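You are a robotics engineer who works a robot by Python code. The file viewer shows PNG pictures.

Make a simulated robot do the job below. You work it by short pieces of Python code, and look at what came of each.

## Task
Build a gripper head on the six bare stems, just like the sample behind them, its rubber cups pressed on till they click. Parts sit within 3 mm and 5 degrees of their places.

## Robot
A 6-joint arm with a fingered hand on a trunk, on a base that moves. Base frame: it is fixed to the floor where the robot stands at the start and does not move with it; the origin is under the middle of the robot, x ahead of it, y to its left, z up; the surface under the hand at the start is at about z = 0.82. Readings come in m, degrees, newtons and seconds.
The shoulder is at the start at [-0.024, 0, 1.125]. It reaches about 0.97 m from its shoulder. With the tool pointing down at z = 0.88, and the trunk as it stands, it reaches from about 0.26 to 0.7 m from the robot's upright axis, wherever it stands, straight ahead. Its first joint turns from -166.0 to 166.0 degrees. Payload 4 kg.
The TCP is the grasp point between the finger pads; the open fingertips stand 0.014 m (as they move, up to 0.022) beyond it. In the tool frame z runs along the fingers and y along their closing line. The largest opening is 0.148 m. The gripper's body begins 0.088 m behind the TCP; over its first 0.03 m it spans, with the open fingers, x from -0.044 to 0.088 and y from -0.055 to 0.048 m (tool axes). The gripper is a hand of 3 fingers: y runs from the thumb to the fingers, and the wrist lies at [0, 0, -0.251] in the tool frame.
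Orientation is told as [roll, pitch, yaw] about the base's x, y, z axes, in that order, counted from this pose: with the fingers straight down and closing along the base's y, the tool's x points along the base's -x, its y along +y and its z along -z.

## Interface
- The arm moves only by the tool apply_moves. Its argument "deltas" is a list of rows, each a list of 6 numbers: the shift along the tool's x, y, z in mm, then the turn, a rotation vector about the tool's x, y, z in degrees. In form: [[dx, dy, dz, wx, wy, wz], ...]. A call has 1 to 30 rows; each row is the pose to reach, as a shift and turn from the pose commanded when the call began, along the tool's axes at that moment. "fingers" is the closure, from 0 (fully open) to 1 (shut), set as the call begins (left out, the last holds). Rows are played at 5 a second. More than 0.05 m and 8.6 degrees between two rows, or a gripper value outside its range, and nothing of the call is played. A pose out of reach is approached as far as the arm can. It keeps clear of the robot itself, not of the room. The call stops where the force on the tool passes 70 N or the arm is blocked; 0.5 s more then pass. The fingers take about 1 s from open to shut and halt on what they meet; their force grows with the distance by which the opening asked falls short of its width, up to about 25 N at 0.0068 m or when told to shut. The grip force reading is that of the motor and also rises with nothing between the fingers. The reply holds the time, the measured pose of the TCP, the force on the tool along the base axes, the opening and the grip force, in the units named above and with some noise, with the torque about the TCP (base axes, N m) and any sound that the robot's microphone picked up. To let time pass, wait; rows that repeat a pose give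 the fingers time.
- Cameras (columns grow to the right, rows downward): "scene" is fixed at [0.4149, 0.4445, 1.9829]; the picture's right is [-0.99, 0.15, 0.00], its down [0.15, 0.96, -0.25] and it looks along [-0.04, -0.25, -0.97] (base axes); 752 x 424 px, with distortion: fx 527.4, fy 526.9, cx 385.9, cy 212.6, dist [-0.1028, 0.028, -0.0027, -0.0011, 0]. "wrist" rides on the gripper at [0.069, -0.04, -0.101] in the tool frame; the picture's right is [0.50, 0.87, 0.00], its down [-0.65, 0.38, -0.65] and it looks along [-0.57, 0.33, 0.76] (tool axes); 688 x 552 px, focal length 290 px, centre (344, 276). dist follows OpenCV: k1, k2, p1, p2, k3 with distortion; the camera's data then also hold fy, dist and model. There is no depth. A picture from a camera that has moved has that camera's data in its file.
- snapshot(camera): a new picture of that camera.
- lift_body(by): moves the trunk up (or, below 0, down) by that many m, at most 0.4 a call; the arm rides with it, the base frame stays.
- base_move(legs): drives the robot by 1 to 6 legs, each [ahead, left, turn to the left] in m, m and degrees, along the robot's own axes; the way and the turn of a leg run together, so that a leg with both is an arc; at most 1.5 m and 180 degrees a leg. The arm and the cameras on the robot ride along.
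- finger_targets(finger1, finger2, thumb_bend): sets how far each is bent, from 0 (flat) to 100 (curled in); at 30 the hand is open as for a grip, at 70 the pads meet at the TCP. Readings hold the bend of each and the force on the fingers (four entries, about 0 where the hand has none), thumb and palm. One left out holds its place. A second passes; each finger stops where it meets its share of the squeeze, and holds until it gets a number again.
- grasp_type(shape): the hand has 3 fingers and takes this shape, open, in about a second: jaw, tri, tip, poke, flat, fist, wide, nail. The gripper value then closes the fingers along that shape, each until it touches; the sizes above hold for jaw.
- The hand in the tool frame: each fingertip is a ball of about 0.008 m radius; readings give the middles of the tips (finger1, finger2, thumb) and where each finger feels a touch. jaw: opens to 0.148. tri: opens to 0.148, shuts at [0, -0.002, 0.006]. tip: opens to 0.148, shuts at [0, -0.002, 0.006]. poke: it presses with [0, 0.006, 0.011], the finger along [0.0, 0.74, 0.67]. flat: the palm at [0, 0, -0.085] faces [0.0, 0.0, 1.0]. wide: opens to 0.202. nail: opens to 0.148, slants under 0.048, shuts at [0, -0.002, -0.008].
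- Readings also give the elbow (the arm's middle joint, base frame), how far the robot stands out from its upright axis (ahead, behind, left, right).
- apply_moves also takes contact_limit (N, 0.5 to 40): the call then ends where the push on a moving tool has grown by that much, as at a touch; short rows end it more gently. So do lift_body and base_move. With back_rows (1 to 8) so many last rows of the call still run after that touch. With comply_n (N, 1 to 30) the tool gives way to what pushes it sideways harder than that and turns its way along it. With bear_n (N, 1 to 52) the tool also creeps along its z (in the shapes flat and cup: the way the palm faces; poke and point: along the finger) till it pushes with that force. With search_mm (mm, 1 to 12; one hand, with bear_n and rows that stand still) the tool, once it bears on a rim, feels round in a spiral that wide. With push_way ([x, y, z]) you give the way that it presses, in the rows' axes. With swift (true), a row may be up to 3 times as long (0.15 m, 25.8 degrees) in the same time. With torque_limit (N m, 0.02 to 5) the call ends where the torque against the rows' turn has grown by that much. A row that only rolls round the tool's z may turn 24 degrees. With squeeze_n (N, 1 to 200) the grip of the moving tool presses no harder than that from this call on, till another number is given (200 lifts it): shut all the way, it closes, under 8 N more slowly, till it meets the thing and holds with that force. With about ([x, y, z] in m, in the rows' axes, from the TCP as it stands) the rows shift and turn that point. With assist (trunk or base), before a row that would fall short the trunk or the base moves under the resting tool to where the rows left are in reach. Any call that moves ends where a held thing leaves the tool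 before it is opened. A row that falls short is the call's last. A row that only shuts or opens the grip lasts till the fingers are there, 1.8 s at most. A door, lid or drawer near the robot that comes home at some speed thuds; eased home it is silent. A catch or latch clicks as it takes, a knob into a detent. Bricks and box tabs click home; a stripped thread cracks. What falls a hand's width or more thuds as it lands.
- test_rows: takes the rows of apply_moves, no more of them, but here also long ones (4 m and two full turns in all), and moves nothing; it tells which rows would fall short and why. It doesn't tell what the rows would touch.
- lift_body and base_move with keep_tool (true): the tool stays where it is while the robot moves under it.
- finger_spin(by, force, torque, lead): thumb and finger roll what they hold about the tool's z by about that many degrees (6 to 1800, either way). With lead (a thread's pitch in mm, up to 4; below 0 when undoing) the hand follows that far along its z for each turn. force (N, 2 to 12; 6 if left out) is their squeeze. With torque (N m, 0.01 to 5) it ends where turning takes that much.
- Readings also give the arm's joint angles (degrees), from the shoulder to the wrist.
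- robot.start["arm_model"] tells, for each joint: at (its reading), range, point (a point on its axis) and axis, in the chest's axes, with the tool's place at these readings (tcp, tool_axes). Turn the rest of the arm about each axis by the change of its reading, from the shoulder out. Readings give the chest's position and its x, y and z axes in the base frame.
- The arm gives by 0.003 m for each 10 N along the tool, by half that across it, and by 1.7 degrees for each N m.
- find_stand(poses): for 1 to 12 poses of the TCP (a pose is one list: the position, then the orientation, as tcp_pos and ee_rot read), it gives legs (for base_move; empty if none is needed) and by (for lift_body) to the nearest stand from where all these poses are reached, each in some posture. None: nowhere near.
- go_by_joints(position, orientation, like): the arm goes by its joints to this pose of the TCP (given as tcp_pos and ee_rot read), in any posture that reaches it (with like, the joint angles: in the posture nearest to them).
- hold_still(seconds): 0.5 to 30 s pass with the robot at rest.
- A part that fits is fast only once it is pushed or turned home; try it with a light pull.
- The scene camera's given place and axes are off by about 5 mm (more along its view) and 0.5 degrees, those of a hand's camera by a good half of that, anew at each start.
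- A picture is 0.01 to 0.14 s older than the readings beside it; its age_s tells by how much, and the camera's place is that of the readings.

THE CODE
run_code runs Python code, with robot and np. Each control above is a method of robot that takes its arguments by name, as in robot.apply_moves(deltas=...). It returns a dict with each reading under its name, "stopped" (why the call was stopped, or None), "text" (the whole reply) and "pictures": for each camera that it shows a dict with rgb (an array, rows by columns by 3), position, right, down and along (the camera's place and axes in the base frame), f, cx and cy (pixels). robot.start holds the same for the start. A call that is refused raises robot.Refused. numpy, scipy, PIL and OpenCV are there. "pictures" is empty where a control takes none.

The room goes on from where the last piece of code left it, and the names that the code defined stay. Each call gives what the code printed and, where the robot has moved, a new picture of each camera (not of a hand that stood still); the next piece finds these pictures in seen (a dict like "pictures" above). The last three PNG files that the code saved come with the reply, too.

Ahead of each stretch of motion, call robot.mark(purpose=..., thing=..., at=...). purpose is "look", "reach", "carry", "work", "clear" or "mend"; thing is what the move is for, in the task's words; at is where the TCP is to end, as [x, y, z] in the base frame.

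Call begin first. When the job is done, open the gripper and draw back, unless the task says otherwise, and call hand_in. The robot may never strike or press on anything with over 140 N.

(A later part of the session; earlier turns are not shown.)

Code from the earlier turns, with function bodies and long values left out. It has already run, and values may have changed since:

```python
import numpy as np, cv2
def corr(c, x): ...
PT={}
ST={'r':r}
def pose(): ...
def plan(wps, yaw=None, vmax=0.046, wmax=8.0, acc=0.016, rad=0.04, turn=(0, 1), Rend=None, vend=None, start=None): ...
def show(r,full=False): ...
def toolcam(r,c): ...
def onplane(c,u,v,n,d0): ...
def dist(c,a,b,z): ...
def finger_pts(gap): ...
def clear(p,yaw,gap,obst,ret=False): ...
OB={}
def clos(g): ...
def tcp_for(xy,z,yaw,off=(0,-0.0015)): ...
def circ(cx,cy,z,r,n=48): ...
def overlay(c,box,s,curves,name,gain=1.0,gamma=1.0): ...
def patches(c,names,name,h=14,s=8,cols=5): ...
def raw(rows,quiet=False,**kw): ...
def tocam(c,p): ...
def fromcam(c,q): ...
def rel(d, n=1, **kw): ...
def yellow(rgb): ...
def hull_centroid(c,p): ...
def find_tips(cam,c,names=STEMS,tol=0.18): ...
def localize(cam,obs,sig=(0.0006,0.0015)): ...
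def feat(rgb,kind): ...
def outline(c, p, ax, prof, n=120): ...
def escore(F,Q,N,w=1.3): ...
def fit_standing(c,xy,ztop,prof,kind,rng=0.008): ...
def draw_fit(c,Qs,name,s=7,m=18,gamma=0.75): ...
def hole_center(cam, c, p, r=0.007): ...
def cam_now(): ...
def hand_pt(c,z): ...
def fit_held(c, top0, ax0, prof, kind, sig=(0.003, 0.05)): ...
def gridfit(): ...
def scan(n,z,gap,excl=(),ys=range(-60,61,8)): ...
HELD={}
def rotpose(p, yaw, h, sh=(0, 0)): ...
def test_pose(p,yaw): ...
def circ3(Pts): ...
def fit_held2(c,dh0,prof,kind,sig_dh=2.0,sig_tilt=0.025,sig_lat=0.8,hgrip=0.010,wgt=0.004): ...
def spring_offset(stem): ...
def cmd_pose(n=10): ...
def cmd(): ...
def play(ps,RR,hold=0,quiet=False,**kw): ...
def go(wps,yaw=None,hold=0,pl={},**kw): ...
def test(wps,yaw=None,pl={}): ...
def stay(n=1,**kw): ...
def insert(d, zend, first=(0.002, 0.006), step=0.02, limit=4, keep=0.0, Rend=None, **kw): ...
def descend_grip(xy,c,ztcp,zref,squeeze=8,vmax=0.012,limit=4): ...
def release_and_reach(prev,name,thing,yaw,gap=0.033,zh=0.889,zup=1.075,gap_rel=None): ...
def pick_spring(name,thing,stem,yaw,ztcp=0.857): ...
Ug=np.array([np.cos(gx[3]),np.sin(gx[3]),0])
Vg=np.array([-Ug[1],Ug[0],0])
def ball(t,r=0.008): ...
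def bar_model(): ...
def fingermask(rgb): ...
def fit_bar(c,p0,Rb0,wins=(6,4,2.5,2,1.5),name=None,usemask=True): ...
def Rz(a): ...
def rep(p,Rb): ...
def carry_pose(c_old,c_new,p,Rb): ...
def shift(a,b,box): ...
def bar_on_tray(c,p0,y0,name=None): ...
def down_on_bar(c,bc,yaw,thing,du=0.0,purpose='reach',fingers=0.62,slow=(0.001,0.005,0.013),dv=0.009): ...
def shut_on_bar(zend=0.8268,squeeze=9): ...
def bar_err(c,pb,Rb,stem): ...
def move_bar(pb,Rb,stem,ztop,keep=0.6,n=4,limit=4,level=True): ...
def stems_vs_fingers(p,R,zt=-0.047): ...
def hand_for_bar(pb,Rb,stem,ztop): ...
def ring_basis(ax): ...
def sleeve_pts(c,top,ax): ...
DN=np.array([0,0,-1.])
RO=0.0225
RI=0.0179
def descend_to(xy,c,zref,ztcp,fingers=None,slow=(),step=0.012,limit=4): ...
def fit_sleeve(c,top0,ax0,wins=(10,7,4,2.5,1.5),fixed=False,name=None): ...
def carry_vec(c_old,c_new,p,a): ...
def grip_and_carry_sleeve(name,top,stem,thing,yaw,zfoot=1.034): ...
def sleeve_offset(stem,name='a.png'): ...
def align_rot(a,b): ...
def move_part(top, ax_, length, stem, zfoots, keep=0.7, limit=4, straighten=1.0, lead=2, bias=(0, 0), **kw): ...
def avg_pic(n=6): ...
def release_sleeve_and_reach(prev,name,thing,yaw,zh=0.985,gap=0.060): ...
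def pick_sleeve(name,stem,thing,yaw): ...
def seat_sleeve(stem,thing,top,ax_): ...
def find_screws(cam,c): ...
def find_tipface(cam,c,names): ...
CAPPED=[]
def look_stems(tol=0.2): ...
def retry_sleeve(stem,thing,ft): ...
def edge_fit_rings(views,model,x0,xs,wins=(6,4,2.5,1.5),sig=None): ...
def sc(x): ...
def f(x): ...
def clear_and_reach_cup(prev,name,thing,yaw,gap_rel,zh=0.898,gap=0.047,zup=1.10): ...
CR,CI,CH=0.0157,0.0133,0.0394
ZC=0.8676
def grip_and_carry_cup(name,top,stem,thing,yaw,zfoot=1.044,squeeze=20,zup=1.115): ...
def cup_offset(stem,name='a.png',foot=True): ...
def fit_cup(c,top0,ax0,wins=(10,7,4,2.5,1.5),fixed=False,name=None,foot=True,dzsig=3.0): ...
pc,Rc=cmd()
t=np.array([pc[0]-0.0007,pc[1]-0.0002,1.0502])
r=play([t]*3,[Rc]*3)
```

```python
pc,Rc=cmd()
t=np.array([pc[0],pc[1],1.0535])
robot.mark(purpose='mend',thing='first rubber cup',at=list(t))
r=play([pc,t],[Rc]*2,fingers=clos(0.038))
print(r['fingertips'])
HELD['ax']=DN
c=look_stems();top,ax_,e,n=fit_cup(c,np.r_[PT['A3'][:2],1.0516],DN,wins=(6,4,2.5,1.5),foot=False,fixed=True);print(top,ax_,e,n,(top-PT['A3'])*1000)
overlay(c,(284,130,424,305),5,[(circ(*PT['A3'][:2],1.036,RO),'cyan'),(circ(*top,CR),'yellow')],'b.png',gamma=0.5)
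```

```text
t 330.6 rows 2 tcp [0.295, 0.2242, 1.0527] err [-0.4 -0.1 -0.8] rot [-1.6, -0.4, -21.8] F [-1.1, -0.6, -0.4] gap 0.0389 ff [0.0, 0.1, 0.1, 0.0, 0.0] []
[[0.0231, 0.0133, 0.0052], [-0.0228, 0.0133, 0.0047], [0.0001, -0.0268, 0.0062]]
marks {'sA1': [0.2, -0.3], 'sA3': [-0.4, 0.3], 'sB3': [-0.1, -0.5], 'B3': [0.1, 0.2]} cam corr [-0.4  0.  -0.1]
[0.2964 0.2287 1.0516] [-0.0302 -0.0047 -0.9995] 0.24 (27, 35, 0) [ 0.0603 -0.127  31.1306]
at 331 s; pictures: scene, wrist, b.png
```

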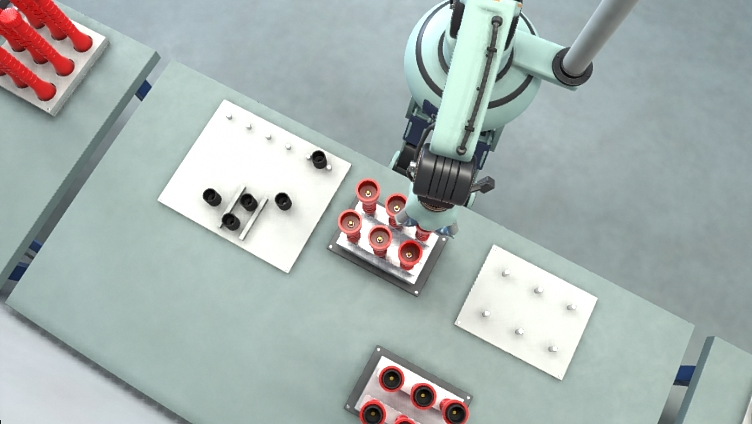

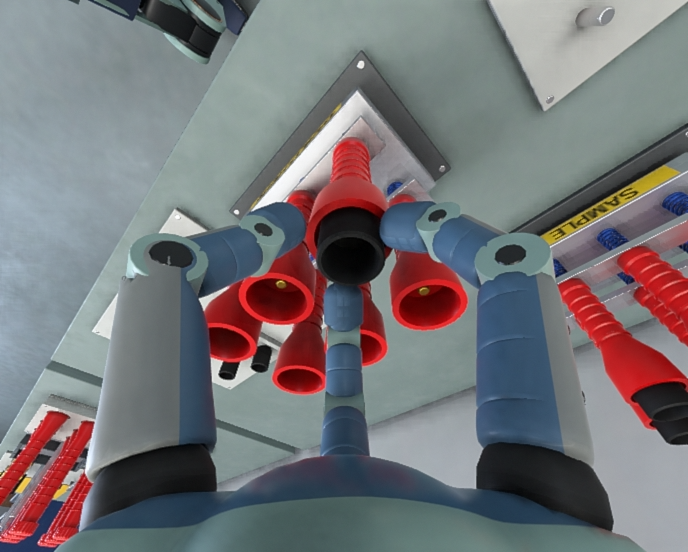

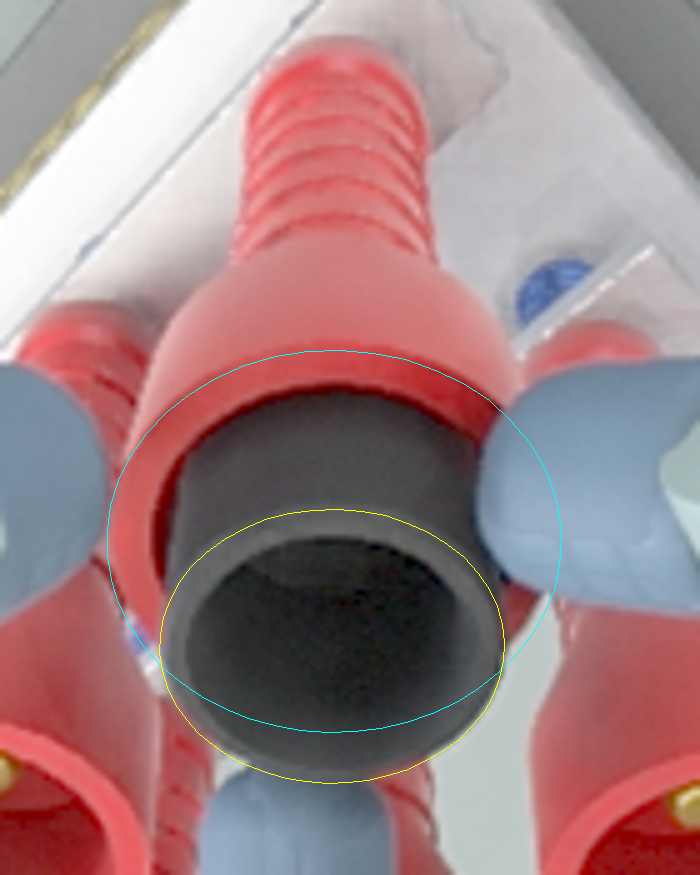

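```python
top2,a2,e,n=fit_cup(c,top,DN,wins=(4,2.5,1.5),foot=False);print(top2,a2,e,n)
hp=hand_pt(c,1.0516);d=PT['A3'][:2]-hp[:2];print('stem-hand',d*1000)
pc,Rc=cmd()
t=np.r_[pc[:2]+0.7*d,pc[2]]
r=play([t,t],[Rc]*2,fingers=1.0,squeeze_n=20)
print(r['fingertips'],r['touch'])
c=look_stems();top,ax_,e,n=fit_cup(c,top2,DN,wins=(6,4,2.5,1.5),foot=False);print(top,ax_,e,n,(top-PT['A3'])*1000)
HELD.update(c=c,top=top,ax=DN)
```

```text
[0.2964 0.2287 1.0516] [-0.0308 -0.0083 -0.9995] 0.21 (27, 35, 0)
stem-hand [2.1164 2.7491]
t 331.5 rows 2 tcp [0.2979, 0.2281, 1.0536] err [1.  1.8 0.1] rot [-1.6, -0.4, -21.8] F [-0.8, 1.4, 0.7] gap 0.025 ff [5.3, 4.3, 0.0, 0.0, 4.1] []
[[0.0196, 0.011, 0.0059], [-0.0185, 0.0106, 0.006], [-0.0012, -0.0204, 0.0059]] [[0.0139, 0.0077, 0.0068], [-0.0117, 0.0091, 0.0063], [0.0012, -0.0145, 0.0058]]
marks {'sA1': [0.2, -0.3], 'sA3': [-0.4, 0.2], 'sB3': [-0.2, -0.4], 'B3': [0.1, 0.3]} cam corr [-0.7  1.1 -0.2]
[0.2964 0.2283 1.052 ] [-0.0267  0.0004 -0.9996] 0.23 (28, 36, 0) [ 0.0459 -0.5183 31.5603]
at 332 s; pictures: scene, wrist
```

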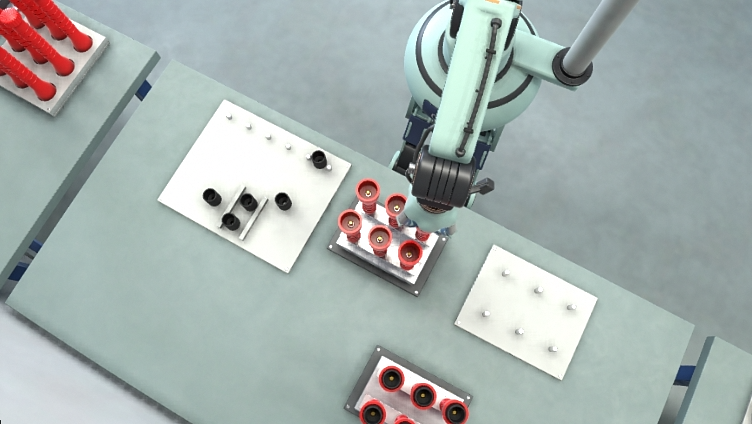

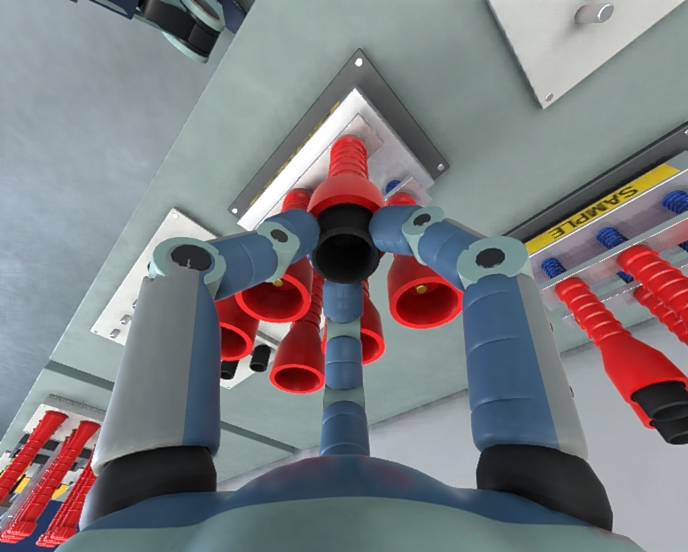

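```python
print(r['grip_force'])
pc,Rc=cmd()
ps=[pc+[0,0,z] for z in (0.002,0.006,0.011)]
r=play(ps,[Rc]*3,fingers=1.0,squeeze_n=20)
print(r['grip_force'],r['fingertips'],r['touch'])
ft,top,ax_=cup_offset('A3',foot=False);print((top-PT['A3'])*1000)
```

```text
19.7
t 332.5 rows 3 tcp [0.2962, 0.2273, 1.0641] err [-0.7  1.  -0.4] rot [-1.6, -0.4, -21.8] F [0.7, -0.5, 1.1] gap 0.025 ff [20.1, 17.7, 0.0, 0.0, 18.5] []
20.0 [[0.0183, 0.0113, 0.0059], [-0.0177, 0.01, 0.0054], [0.0005, -0.0189, 0.0045]] [[0.0138, 0.0081, 0.0062], [-0.0123, 0.0092, 0.0052], [0.0004, -0.0136, 0.0048]]
marks {'sA1': [0.0, -0.4], 'sA3': [-0.1, 0.1], 'sB3': [-0.2, -0.3], 'B3': [0.4, 0.2]} cam corr [ 0.3 -0.6 -0.1]
fit 0.16 (29, 34, 0) foot-stem U,V,z [0.7 0.2 3. ] lean U,V [-0.2   0.77] top z 1.0628
[ 0.896   0.2173 42.3889]
at 333 s; pictures: scene, wrist, a.png
```

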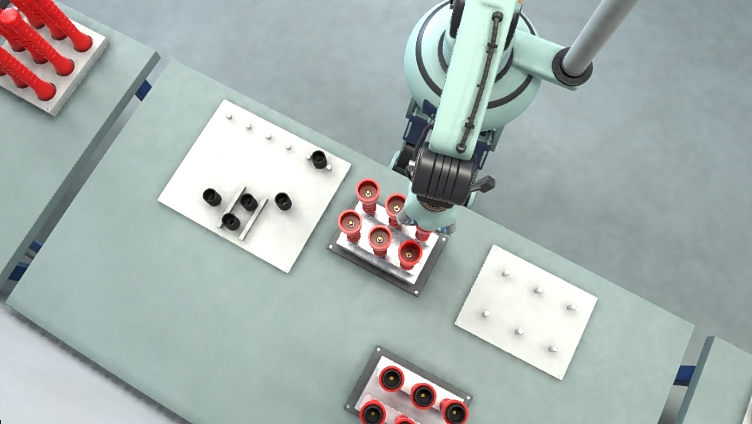

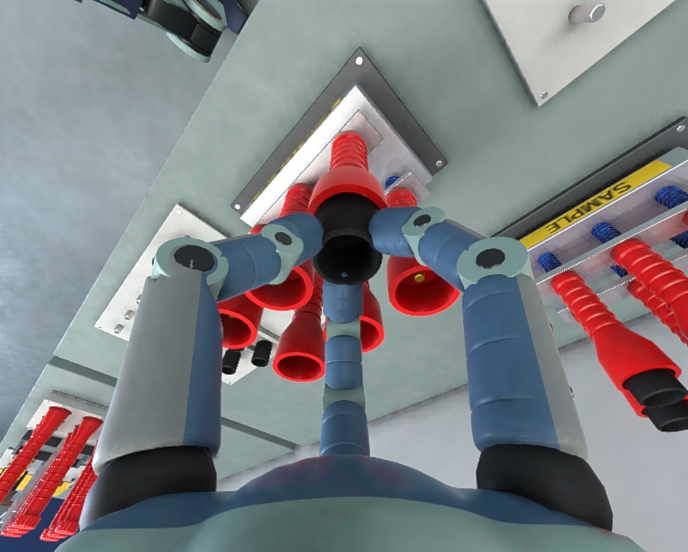

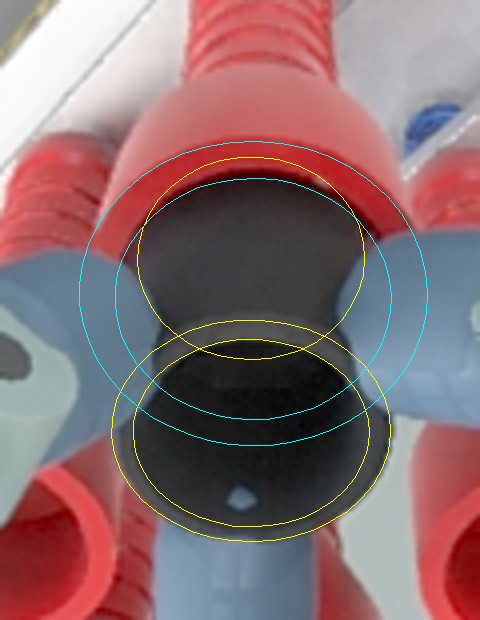

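```python
pc,Rc=cmd()
robot.mark(purpose='work',thing='first rubber cup',at=[pc[0],pc[1],1.052])
r=move_part(top,DN,CH,'A3',[1.0215,1.018,1.0135],keep=0.7,limit=5,straighten=0,lead=1)
if not r['stopped']:
    r=stay(4,bear_n=20)
ft,top,ax_=cup_offset('A3',foot=False);print((top-PT['A3'])*1000)
```

```text
t 333.5 rows 3 tcp [0.2962, 0.2275, 1.0552] err [0.4 1.1 0.7] rot [-1.6, -0.4, -21.8] F [0.0, 0.1, -0.2] gap 0.025 ff [20.2, 17.7, 0.1, 0.1, 18.5] []
t 334.5 rows 4 tcp [0.2967, 0.226, 1.0494] err [ 0.9 -0.4 -5.1] rot [-1.3, -0.3, -21.8] F [2.8, 0.7, 17.9] gap 0.0271 ff [23.0, 19.9, 0.0, 0.0, 21.0] ['mean force: [1.57, 0.87, 12.17]', 'heard: snap']
marks {'sA1': [0.3, -0.0], 'sA3': [-0.2, 0.4], 'sB3': [0.1, -0.5]} cam corr [-0.8 -0.4  0.9]
fit 0.22 (29, 35, 0) foot-stem U,V,z [-0.1  0.  -9.7] lean U,V [0.31 1.19] top z 1.0501
[ 0.5534  0.6335 29.6731]
at 335 s; pictures: scene, wrist, a.png
```

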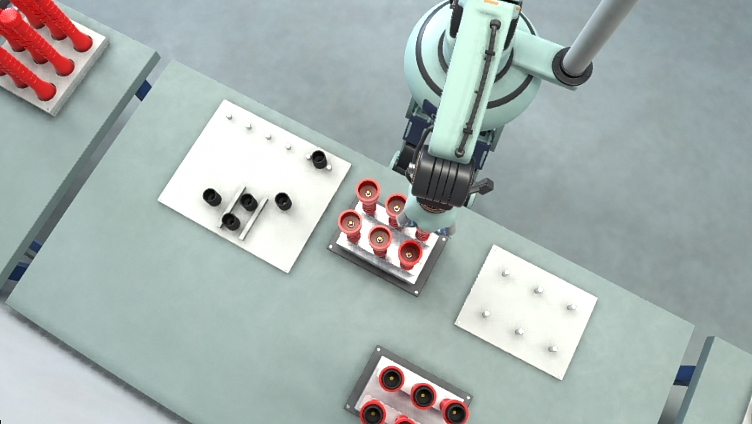

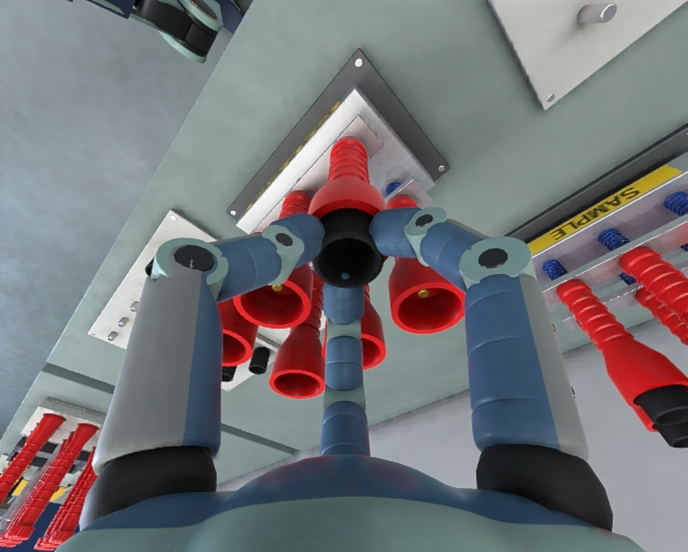

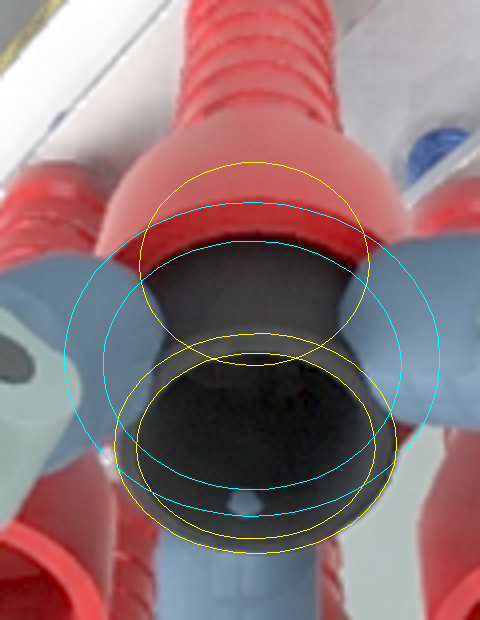

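```python
pc,Rc=cmd();pm,_=pose();print(pc,pm)
ps=[np.r_[pc[:2],z] for z in (pc[2]+0.5*(pm[2]-pc[2]),pc[2]+0.85*(pm[2]-pc[2]),pm[2],pm[2])]
r=play(ps,[Rc]*4)
print(r['wrist_torque'],r['fingertips'])
```

```text
[0.296  0.2264 1.0422] [0.2967 0.226  1.0494]
t 335.4 rows 4 tcp [0.2976, 0.2258, 1.0493] err [ 1.6 -0.6 -0.1] rot [-1.7, -0.5, -21.7] F [2.2, 0.0, 3.6] gap 0.0271 ff [20.6, 18.2, 0.0, 0.0, 20.0] []
[-0.03, 0.03, 0.05] [[0.0179, 0.0109, 0.0049], [-0.0177, 0.01, 0.0054], [-0.0003, -0.0175, 0.0048]]
at 335 s; pictures: scene, wrist
```

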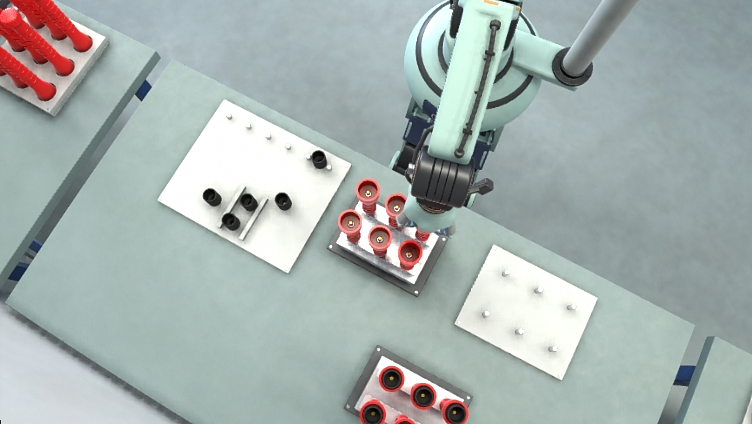

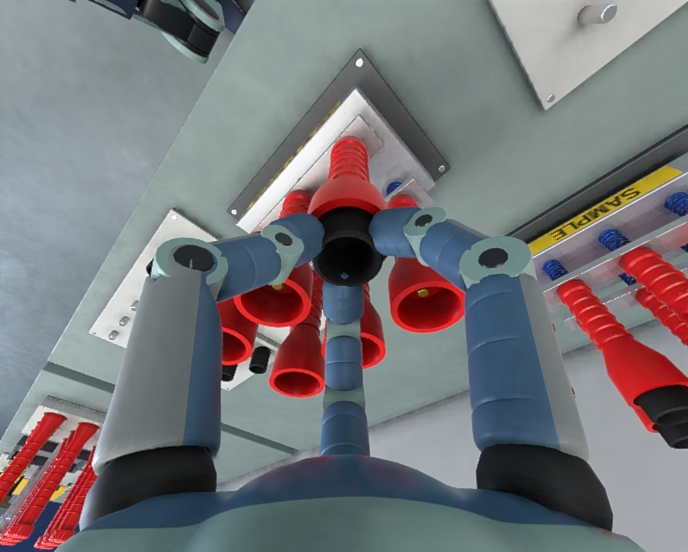

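```python
pc,Rc=cmd()
ps=[pc+[0,0,z] for z in (0.0015,0.0028,0.0028,0.0028)]
r=play(ps,[Rc]*4)
print(r['wrist_torque'],r['fingertips'])
ft,top,ax_=cup_offset('A3',foot=False);print((top-PT['A3'])*1000)
```

```text
t 336.3 rows 4 tcp [0.2975, 0.2257, 1.0496] err [ 1.5 -0.7 -2.6] rot [-1.7, -0.5, -21.7] F [2.3, 3.3, -1.3] gap 0.0267 ff [20.7, 17.5, 0.0, 0.1, 17.8] ['mean force: [2.74, 1.95, -2.39]']
[0.0, -0.03, 0.03] [[0.0179, 0.0109, 0.0049], [-0.0177, 0.01, 0.0054], [-0.0003, -0.0175, 0.0048]]
marks {'sA1': [0.3, -0.5], 'sA3': [-0.2, 0.2], 'sB3': [-0.1, -0.4], 'B3': [0.0, 0.1]} cam corr [0.  0.4 0.5]
fit 0.18 (26, 34, 0) foot-stem U,V,z [-1.1 -1.2 -9.1] lean U,V [1.58 1.63] top z 1.0508
[-0.0672 -0.0843 30.3174]
at 336 s; pictures: scene, wrist, a.png
```

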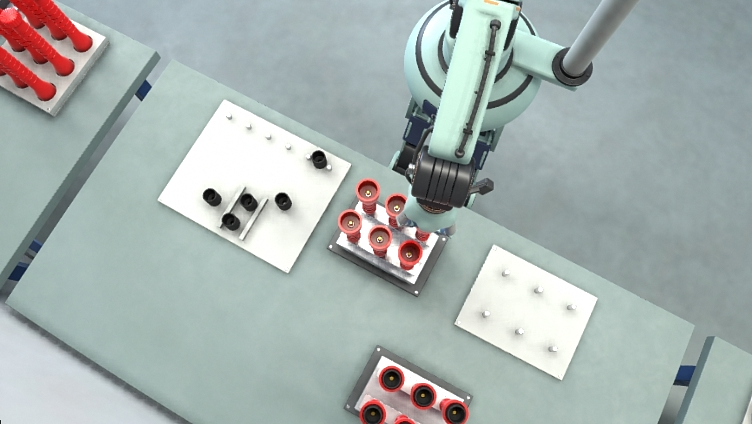

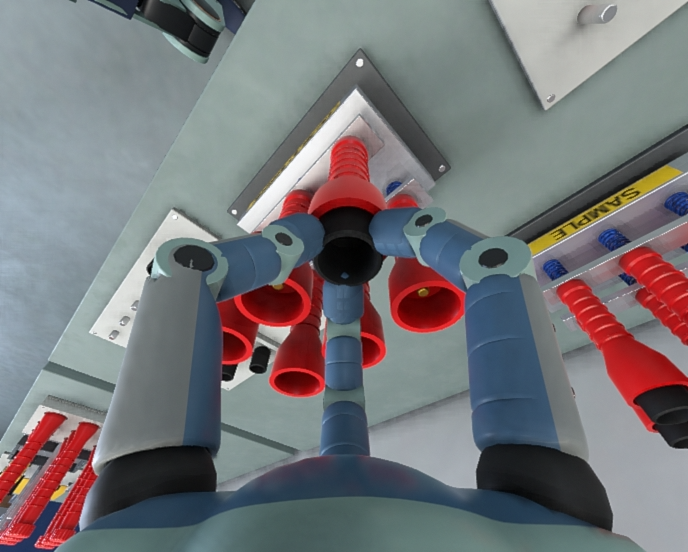

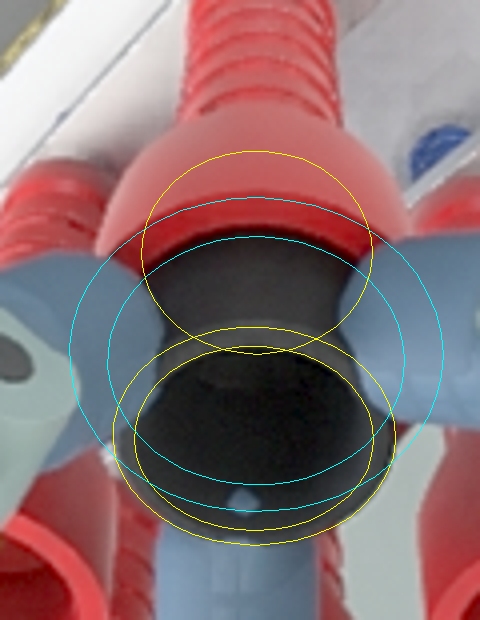

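```python
CAPPED.append('A3')
print(OB)
sc=robot.snapshot(camera='scene')['pictures']['scene']
from PIL import Image
Image.fromarray(sc['rgb'][130:260,185:345]).resize((960,780),Image.BICUBIC).save('b.png')
pc,Rc=cmd();t=np.r_[OB['cupE'][:2],0.898]
for yw in (-21.7,-10,0,10):
    print(yw,test([[pc[0],pc[1],1.10],[t[0],t[1],1.08],t],yw,dict(rad=[0.028,0.075],turn=(0.15,0.85),acc=0.011)))
```

```text
{'cupA': [np.float64(0.49166565637837906), np.float64(0.011006293694510443), 0.016, 0.869], 'cupB': [np.float64(0.7405795603617801), np.float64(0.06444638341747148), 0.016, 0.869], 'cupC': [np.float64(0.6590894871773251), np.float64(0.08788885339686778), 0.016, 0.869], 'cupD': [np.float64(0.7017311622516544), np.float64(0.1261079257912829), 0.016, 0.869], 'cupE': [np.float64(0.5824387641996045), np.float64(0.09717688660452851), 0.016, 0.869]}
15 every row is in reach
-21.7 True
15 every row is in reach
-10 True
15 every row is in reach
0 True
15 every row is in reach
10 True
at 336 s; pictures: scene, wrist, b.png
```

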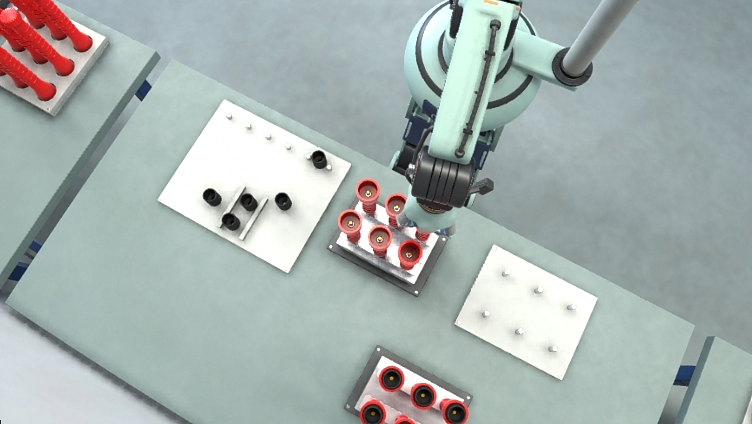

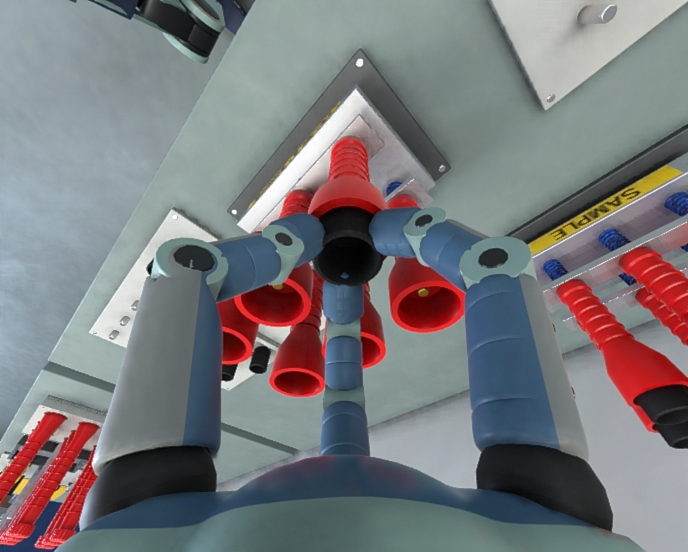

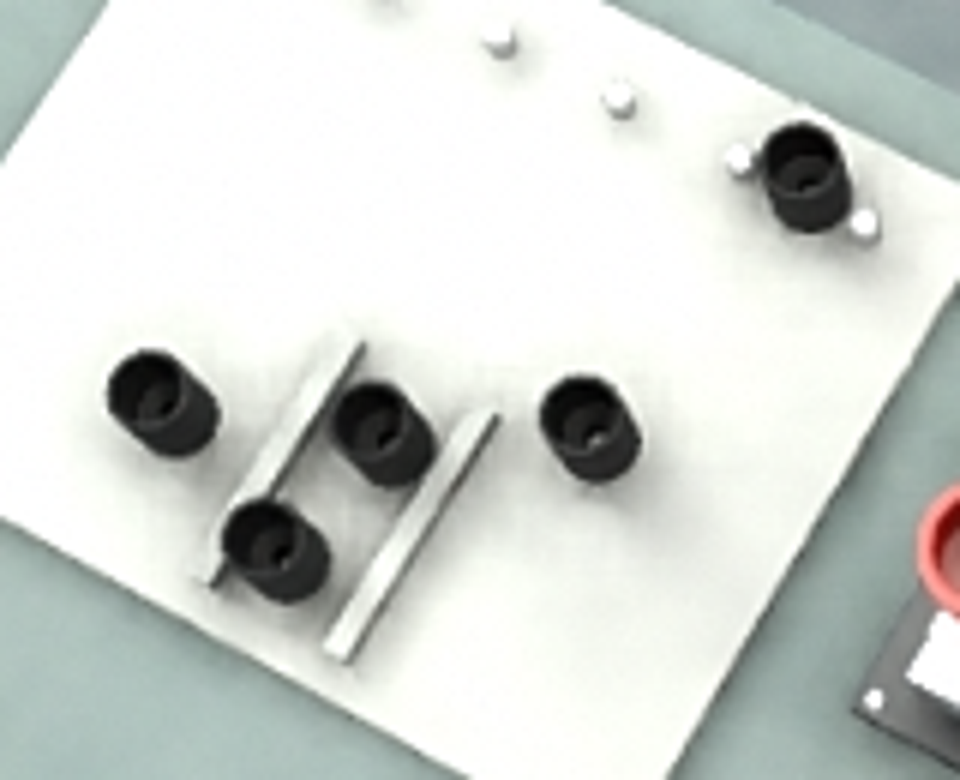

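```python
def clear_and_reach_cup(prev,name,thing,yaw,gap_rel,zh=0.898,gap=0.047,zup=1.10):
    pc,Rc=cmd()
    robot.mark(purpose='clear',thing=prev,at=[pc[0],pc[1],zup-0.01])
    if gap_rel: stay(fingers=clos(gap_rel))
    t=np.r_[OB[name][:2],zh]
    robot.mark(purpose='reach',thing=thing,at=list(t))
    return go([[pc[0],pc[1],zup],[t[0],t[1],zup-0.02],t],yaw,pl=dict(rad=[0.028,0.075],turn=(0.15,0.85),acc=0.011))
r=clear_and_reach_cup('first rubber cup','cupE','second rubber cup',-21.7,0.047)
c=cam_now(); top,ax_,e,n=fit_cup(c,np.r_[OB['cupE'][:2],ZC],DN,name='a.png');print(top,ax_,e,n,hand_pt(c,top[2]))
```

```text
t 337.3 rows 1 tcp [0.2962, 0.2268, 1.0527] err [0.2 0.4 0.5] rot [-1.7, -0.5, -21.8] F [0.7, -0.1, 0.7] gap 0.0484 ff [0.0, 0.1, 0.0, 0.1, 0.1] ['mean force: [1.31, 1.08, -0.66]']
t 340.6 rows 15 tcp [0.5835, 0.0958, 0.8976] err [ 1.1 -1.4 -0.4] rot [-0.2, 0.2, -21.5] F [-0.2, -0.4, -0.5] gap 0.0487 ff [0.0, 0.0, 0.1, 0.0, 0.0] []
[0.585  0.0956 0.8696] [ 0.0024  0.0027 -1.    ] 0.22 (33, 33, 26) [0.5832 0.096  0.8696]
at 341 s; pictures: scene, wrist, a.png
```

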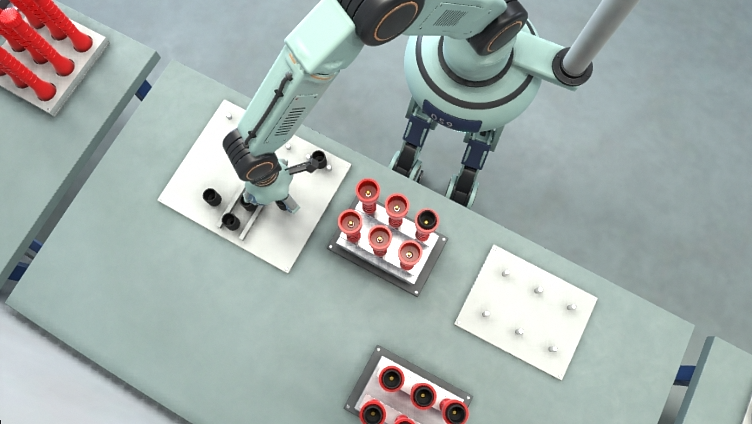

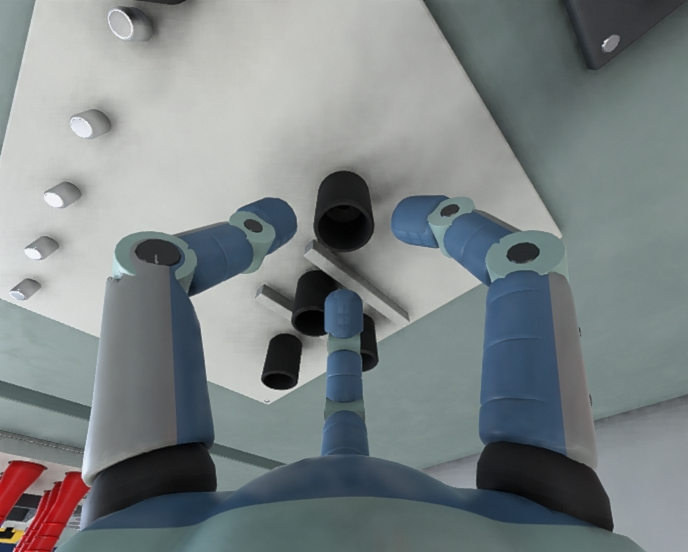

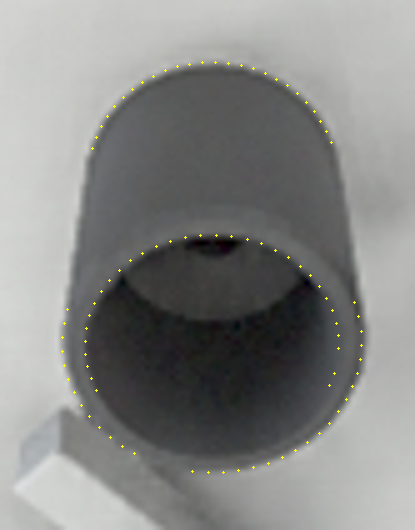

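```python
robot.mark(purpose='reach',thing='second rubber cup',at=[top[0],top[1],top[2]+0.0015])
r=descend_to(top[:2],c,top[2],top[2]+0.0015)
c=cam_now(); top,ax_,e,n=fit_cup(c,top,DN,wins=(7,4,2.5,1.5));print(top,ax_,e,n,hand_pt(c,top[2]),pose()[0],r['fingertips'])
```

```text
t 342.2 rows 3 tcp [0.5872, 0.095, 0.8695] err [ 1.9 -0.4 -1.6] rot [-0.2, 0.2, -21.5] F [1.2, -0.2, 0.5] gap 0.0487 ff [0.0, 0.0, 0.0, 0.0, 0.1] []
[0.5852 0.0964 0.8687] [-0.0023  0.0056 -1.    ] 0.22 (27, 34, 26) [0.5856 0.0961 0.8687] [0.5872 0.095  0.8695] [[0.0277, 0.0173, 0.0059], [-0.0275, 0.0166, 0.0061], [0.0002, -0.0318, 0.006]]
at 342 s; pictures: scene, wrist
```

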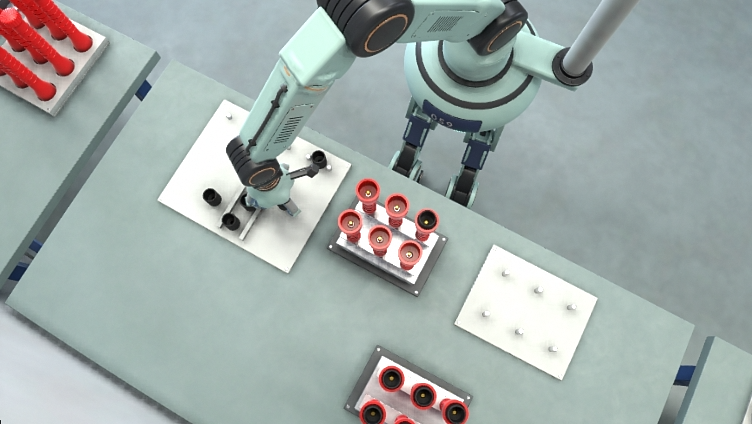

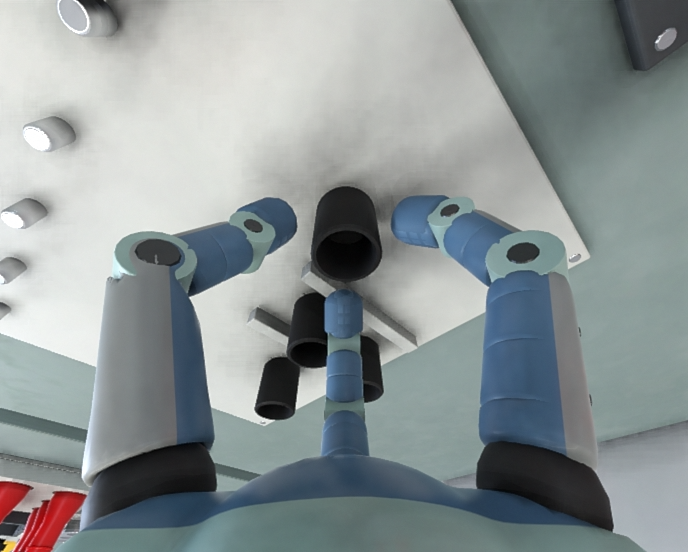

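```python
ok=grip_and_carry_cup('cupE',top,'A2','second rubber cup',-21.7)
if ok:
    ft,top,ax_=cup_offset('A2');print(top[2]-pose()[0][2])
```

```text
t 343.7 rows 2 tcp [0.5873, 0.0949, 0.8696] err [ 2.  -0.5 -1.5] rot [-0.2, 0.2, -21.5] F [0.6, -0.5, -0.2] gap 0.0263 ff [4.7, 3.9, 0.0, 0.0, 4.3] ['mean force: [-0.2, 0.12, 0.28]']
[[0.0211, 0.0121, 0.0063], [-0.0154, 0.0084, 0.0048], [0.0002, -0.0203, 0.0054]] 11.6
gripped [0.5848 0.0968 0.8688] [-0.0006 -0.0108 -0.9999] 0.25 (30, 36, 26)
16 every row is in reach
t 347.3 rows 16 tcp [0.3483, 0.1925, 1.0848] err [0.1 2.2 0.6] rot [-0.1, -0.1, -21.6] F [0.4, -0.3, -0.1] gap 0.0265 ff [15.6, 12.3, 0.0, 0.1, 12.2] []
marks {'sA1': [-0.1, 0.1], 'B3': [0.1, -0.1]} cam corr [ 0.4 -0.6 -0.3]
fit 0.22 (31, 33, 26) foot-stem U,V,z [-0.8  3.  22.2] lean U,V [-1.54 -0.13] top z 1.0821
-0.0027320078434520667
at 347 s; pictures: scene, wrist, a.png
```

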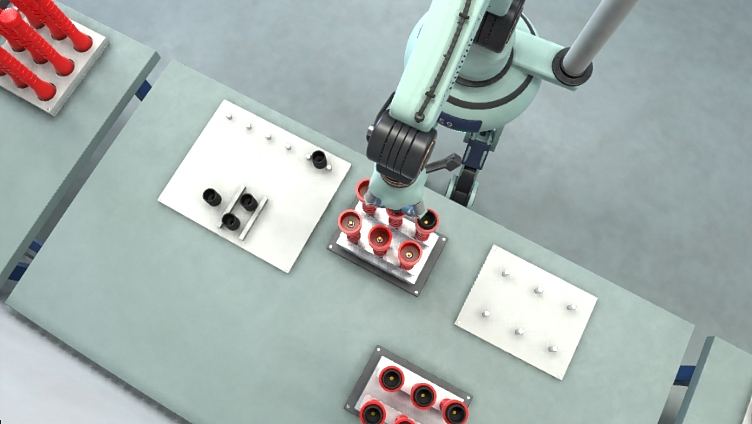

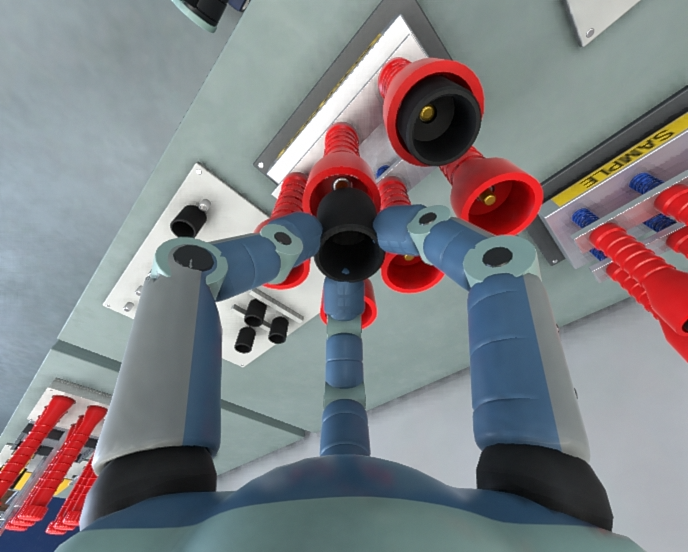

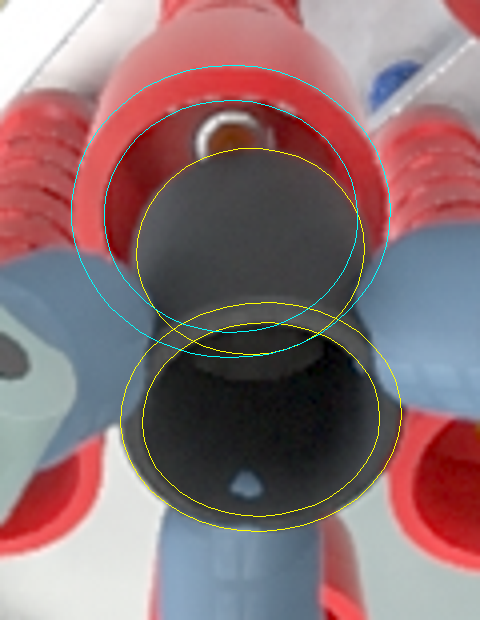

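```python
r=move_part(top,ax_,CH,'A2',[1.041,1.038,1.031,1.024],keep=0.7,limit=4)
def cup_in_bell(stem):
    c=look_stems();t0,a0=carry_vec(HELD['c'],c,HELD['top'],HELD['ax'])
    top,ax_,e,n=fit_cup(c,t0,a0,wins=(6,4,2.5,1.5),foot=False,dzsig=1.0)
    HELD.update(c=c,top=top,ax=a0)
    d=top-PT[stem];f=d+a0*CH
    print('fit',e,n,'top-stem UV',np.round([d@Ug*1000,d@Vg*1000],1),'foot(rigid) UVz',np.round([f@Ug*1000,f@Vg*1000,f[2]*1000],1),'lean rigid',np.round(np.degrees([-a0@Ug,-a0@Vg]),1),'lean fit',np.round(np.degrees([-ax_@Ug,-ax_@Vg]),1),'moved vs rigid',np.round((top-t0)*1000,1),'top z',round(top[2],4))
    overlay(c,(284,150,404,305),4,[(circ(*top,CI),'yellow'),(circ(*top,CR),'yellow'),(circ(*PT[stem][:2],1.036,RI),'cyan'),(circ(*PT[stem][:2],1.036,RO),'cyan')],'a.png',gamma=0.6)
    return top,a0
top,ax_=cup_in_bell('A2')
```

```text
t 348.7 rows 4 tcp [0.3485, 0.1879, 1.0651] err [ 0.5  0.5 -0.6] rot [0.1, 1.3, -21.7] F [0.3, 0.4, -0.5] gap 0.0265 ff [15.8, 12.5, 0.1, 0.1, 11.2] []
marks {'sA1': [-0.1, 0.1], 'B2': [0.0, 0.0], 'B3': [-0.0, 0.0]} cam corr [-0.5  0.2 -0.3]
fit 0.05 (29, 33, 0) top-stem UV [ 0.9 -0.6] foot(rigid) UVz [ 1.  -0.6  4.9] lean rigid [-0.1  0. ] lean fit [0.9 0.9] moved vs rigid [-0.9 -0.   1.2] top z 1.0647
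at 349 s; pictures: scene, wrist, a.png
```

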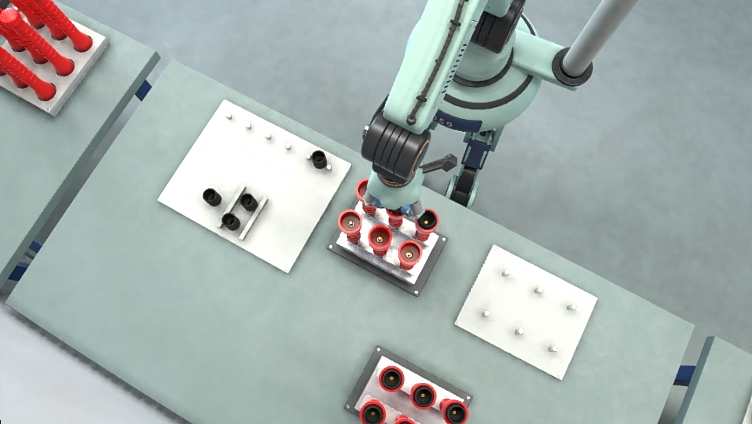

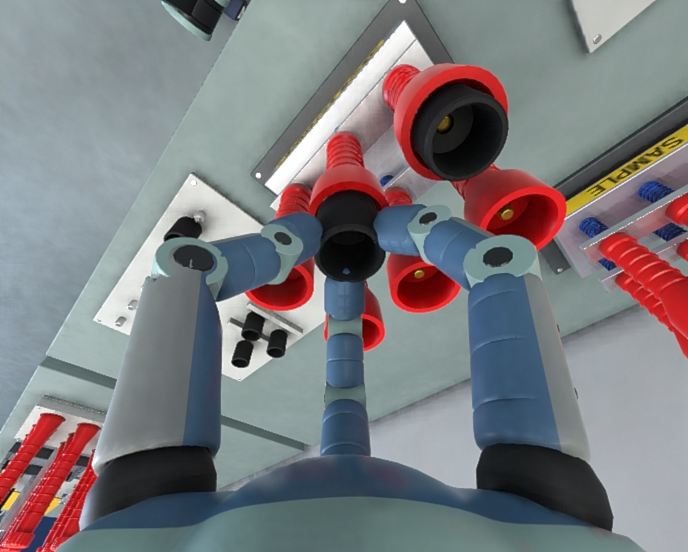

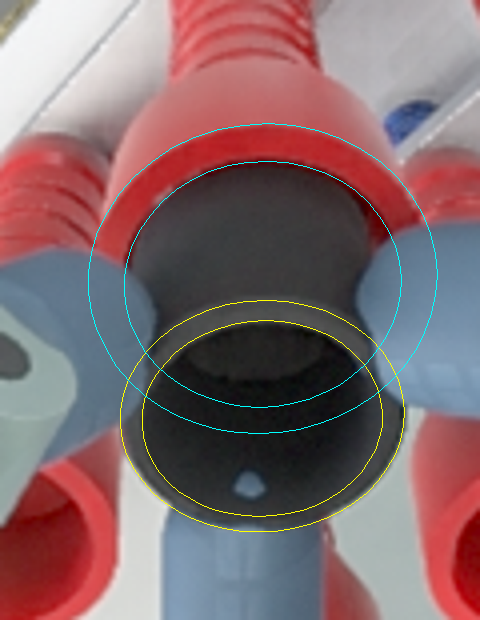

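```python
def seat_cup(stem,thing,top,ax_):
    pc,Rc=cmd()
    robot.mark(purpose='work',thing=thing,at=[pc[0],pc[1],pose()[0][2]-(top[2]-1.0505)])
    r=move_part(top,ax_,CH,stem,[1.0225,1.019,1.014],keep=0.7,limit=5,straighten=0,lead=1)
    if r['stopped']: return r
    return stay(4,bear_n=20)
r=seat_cup('A2','second rubber cup',top,ax_)
top,ax_=cup_in_bell('A2')
```

```text
t 349.6 rows 3 tcp [0.3488, 0.1883, 1.0527] err [ 1.  -0.4 -1.5] rot [0.1, 1.3, -21.7] F [0.2, -0.2, 0.5] gap 0.0265 ff [15.8, 13.1, 0.0, 0.1, 10.7] []
t 350.7 rows 4 tcp [0.3491, 0.1897, 1.0485] err [ 1.3  1.  -5.7] rot [0.4, 1.3, -21.5] F [2.7, -1.8, 18.9] gap 0.0278 ff [21.8, 20.2, 0.1, 0.1, 21.6] ['mean force: [2.5, -0.92, 12.91]', 'heard: snap']
marks {'sA1': [-0.1, -0.1], 'B2': [-0.2, 0.1], 'B3': [0.2, 0.1]} cam corr [-0.  -0.1 -1.3]
fit 0.24 (31, 36, 0) top-stem UV [0.5 0.4] foot(rigid) UVz [  0.6   0.7 -10.1] lean rigid [-0.  -0.4] lean fit [0.8 1.2] moved vs rigid [0.6 0.5 2.1] top z 1.0498
at 351 s; pictures: scene, wrist, a.png
```

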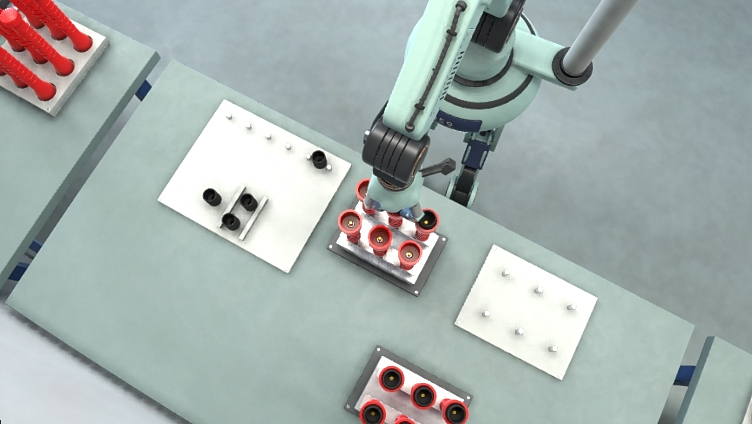

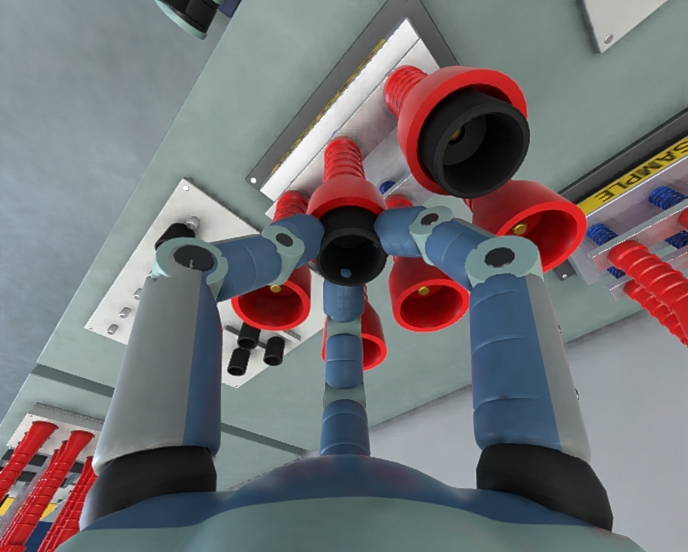

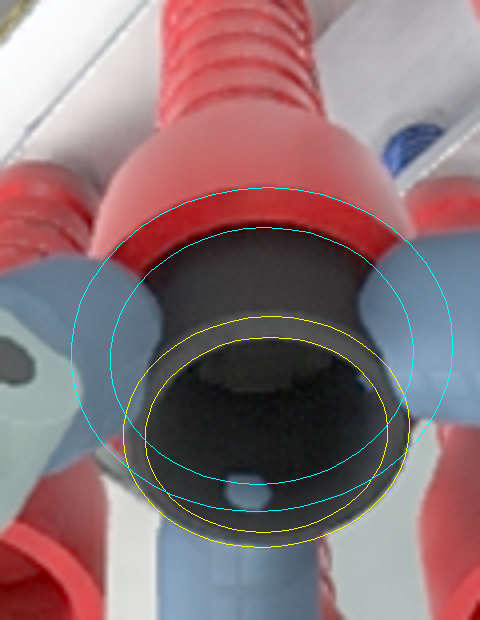

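```python
def pull_check(pull=2.4):
    pc,Rc=cmd();pm,_=pose();print(pc,pm)
    ps=[np.r_[pc[:2],z] for z in (pc[2]+0.5*(pm[2]-pc[2]),pc[2]+0.85*(pm[2]-pc[2]),pm[2],pm[2])]
    r=play(ps,[Rc]*4)
    if 'heard' in r['text']: return r
    dz=float(np.clip((r['ft_force'][2]+pull)*0.00045,0.001,0.003));pc,Rc=cmd();print('dz',dz)
    ps=[pc+[0,0,z] for z in (dz*0.55,dz,dz,dz)]
    return play(ps,[Rc]*4)
r=pull_check()
top,ax_=cup_in_bell('A2')
```

```text
[0.3479 0.1891 1.0416] [0.3491 0.1897 1.0485]
t 351.6 rows 4 tcp [0.3495, 0.189, 1.049] err [ 1.6 -0.1  0.5] rot [0.2, 1.3, -21.6] F [3.5, -0.2, 3.1] gap 0.0274 ff [19.4, 18.1, 0.0, 0.0, 19.0] []
dz 0.0024749999999999998
t 352.5 rows 4 tcp [0.3493, 0.1891, 1.0495] err [ 1.4 -0.  -1.5] rot [0.2, 1.3, -21.6] F [5.4, -0.5, -1.7] gap 0.0271 ff [18.4, 17.7, 0.1, 0.0, 17.7] ['mean force: [5.59, -0.4, -2.19]']
marks {'sA1': [-0.2, 0.0], 'B2': [-0.1, 0.1], 'B3': [0.1, -0.0]} cam corr [-0.5  0.9 -0.6]
fit 0.24 (30, 32, 0) top-stem UV [ 0.2 -0. ] foot(rigid) UVz [ 0.3  0.  -9.1] lean rigid [-0.2 -0.1] lean fit [1.3 1.8] moved vs rigid [-0.4 -0.2 -0.5] top z 1.0507
at 353 s; pictures: scene, wrist, a.png
```

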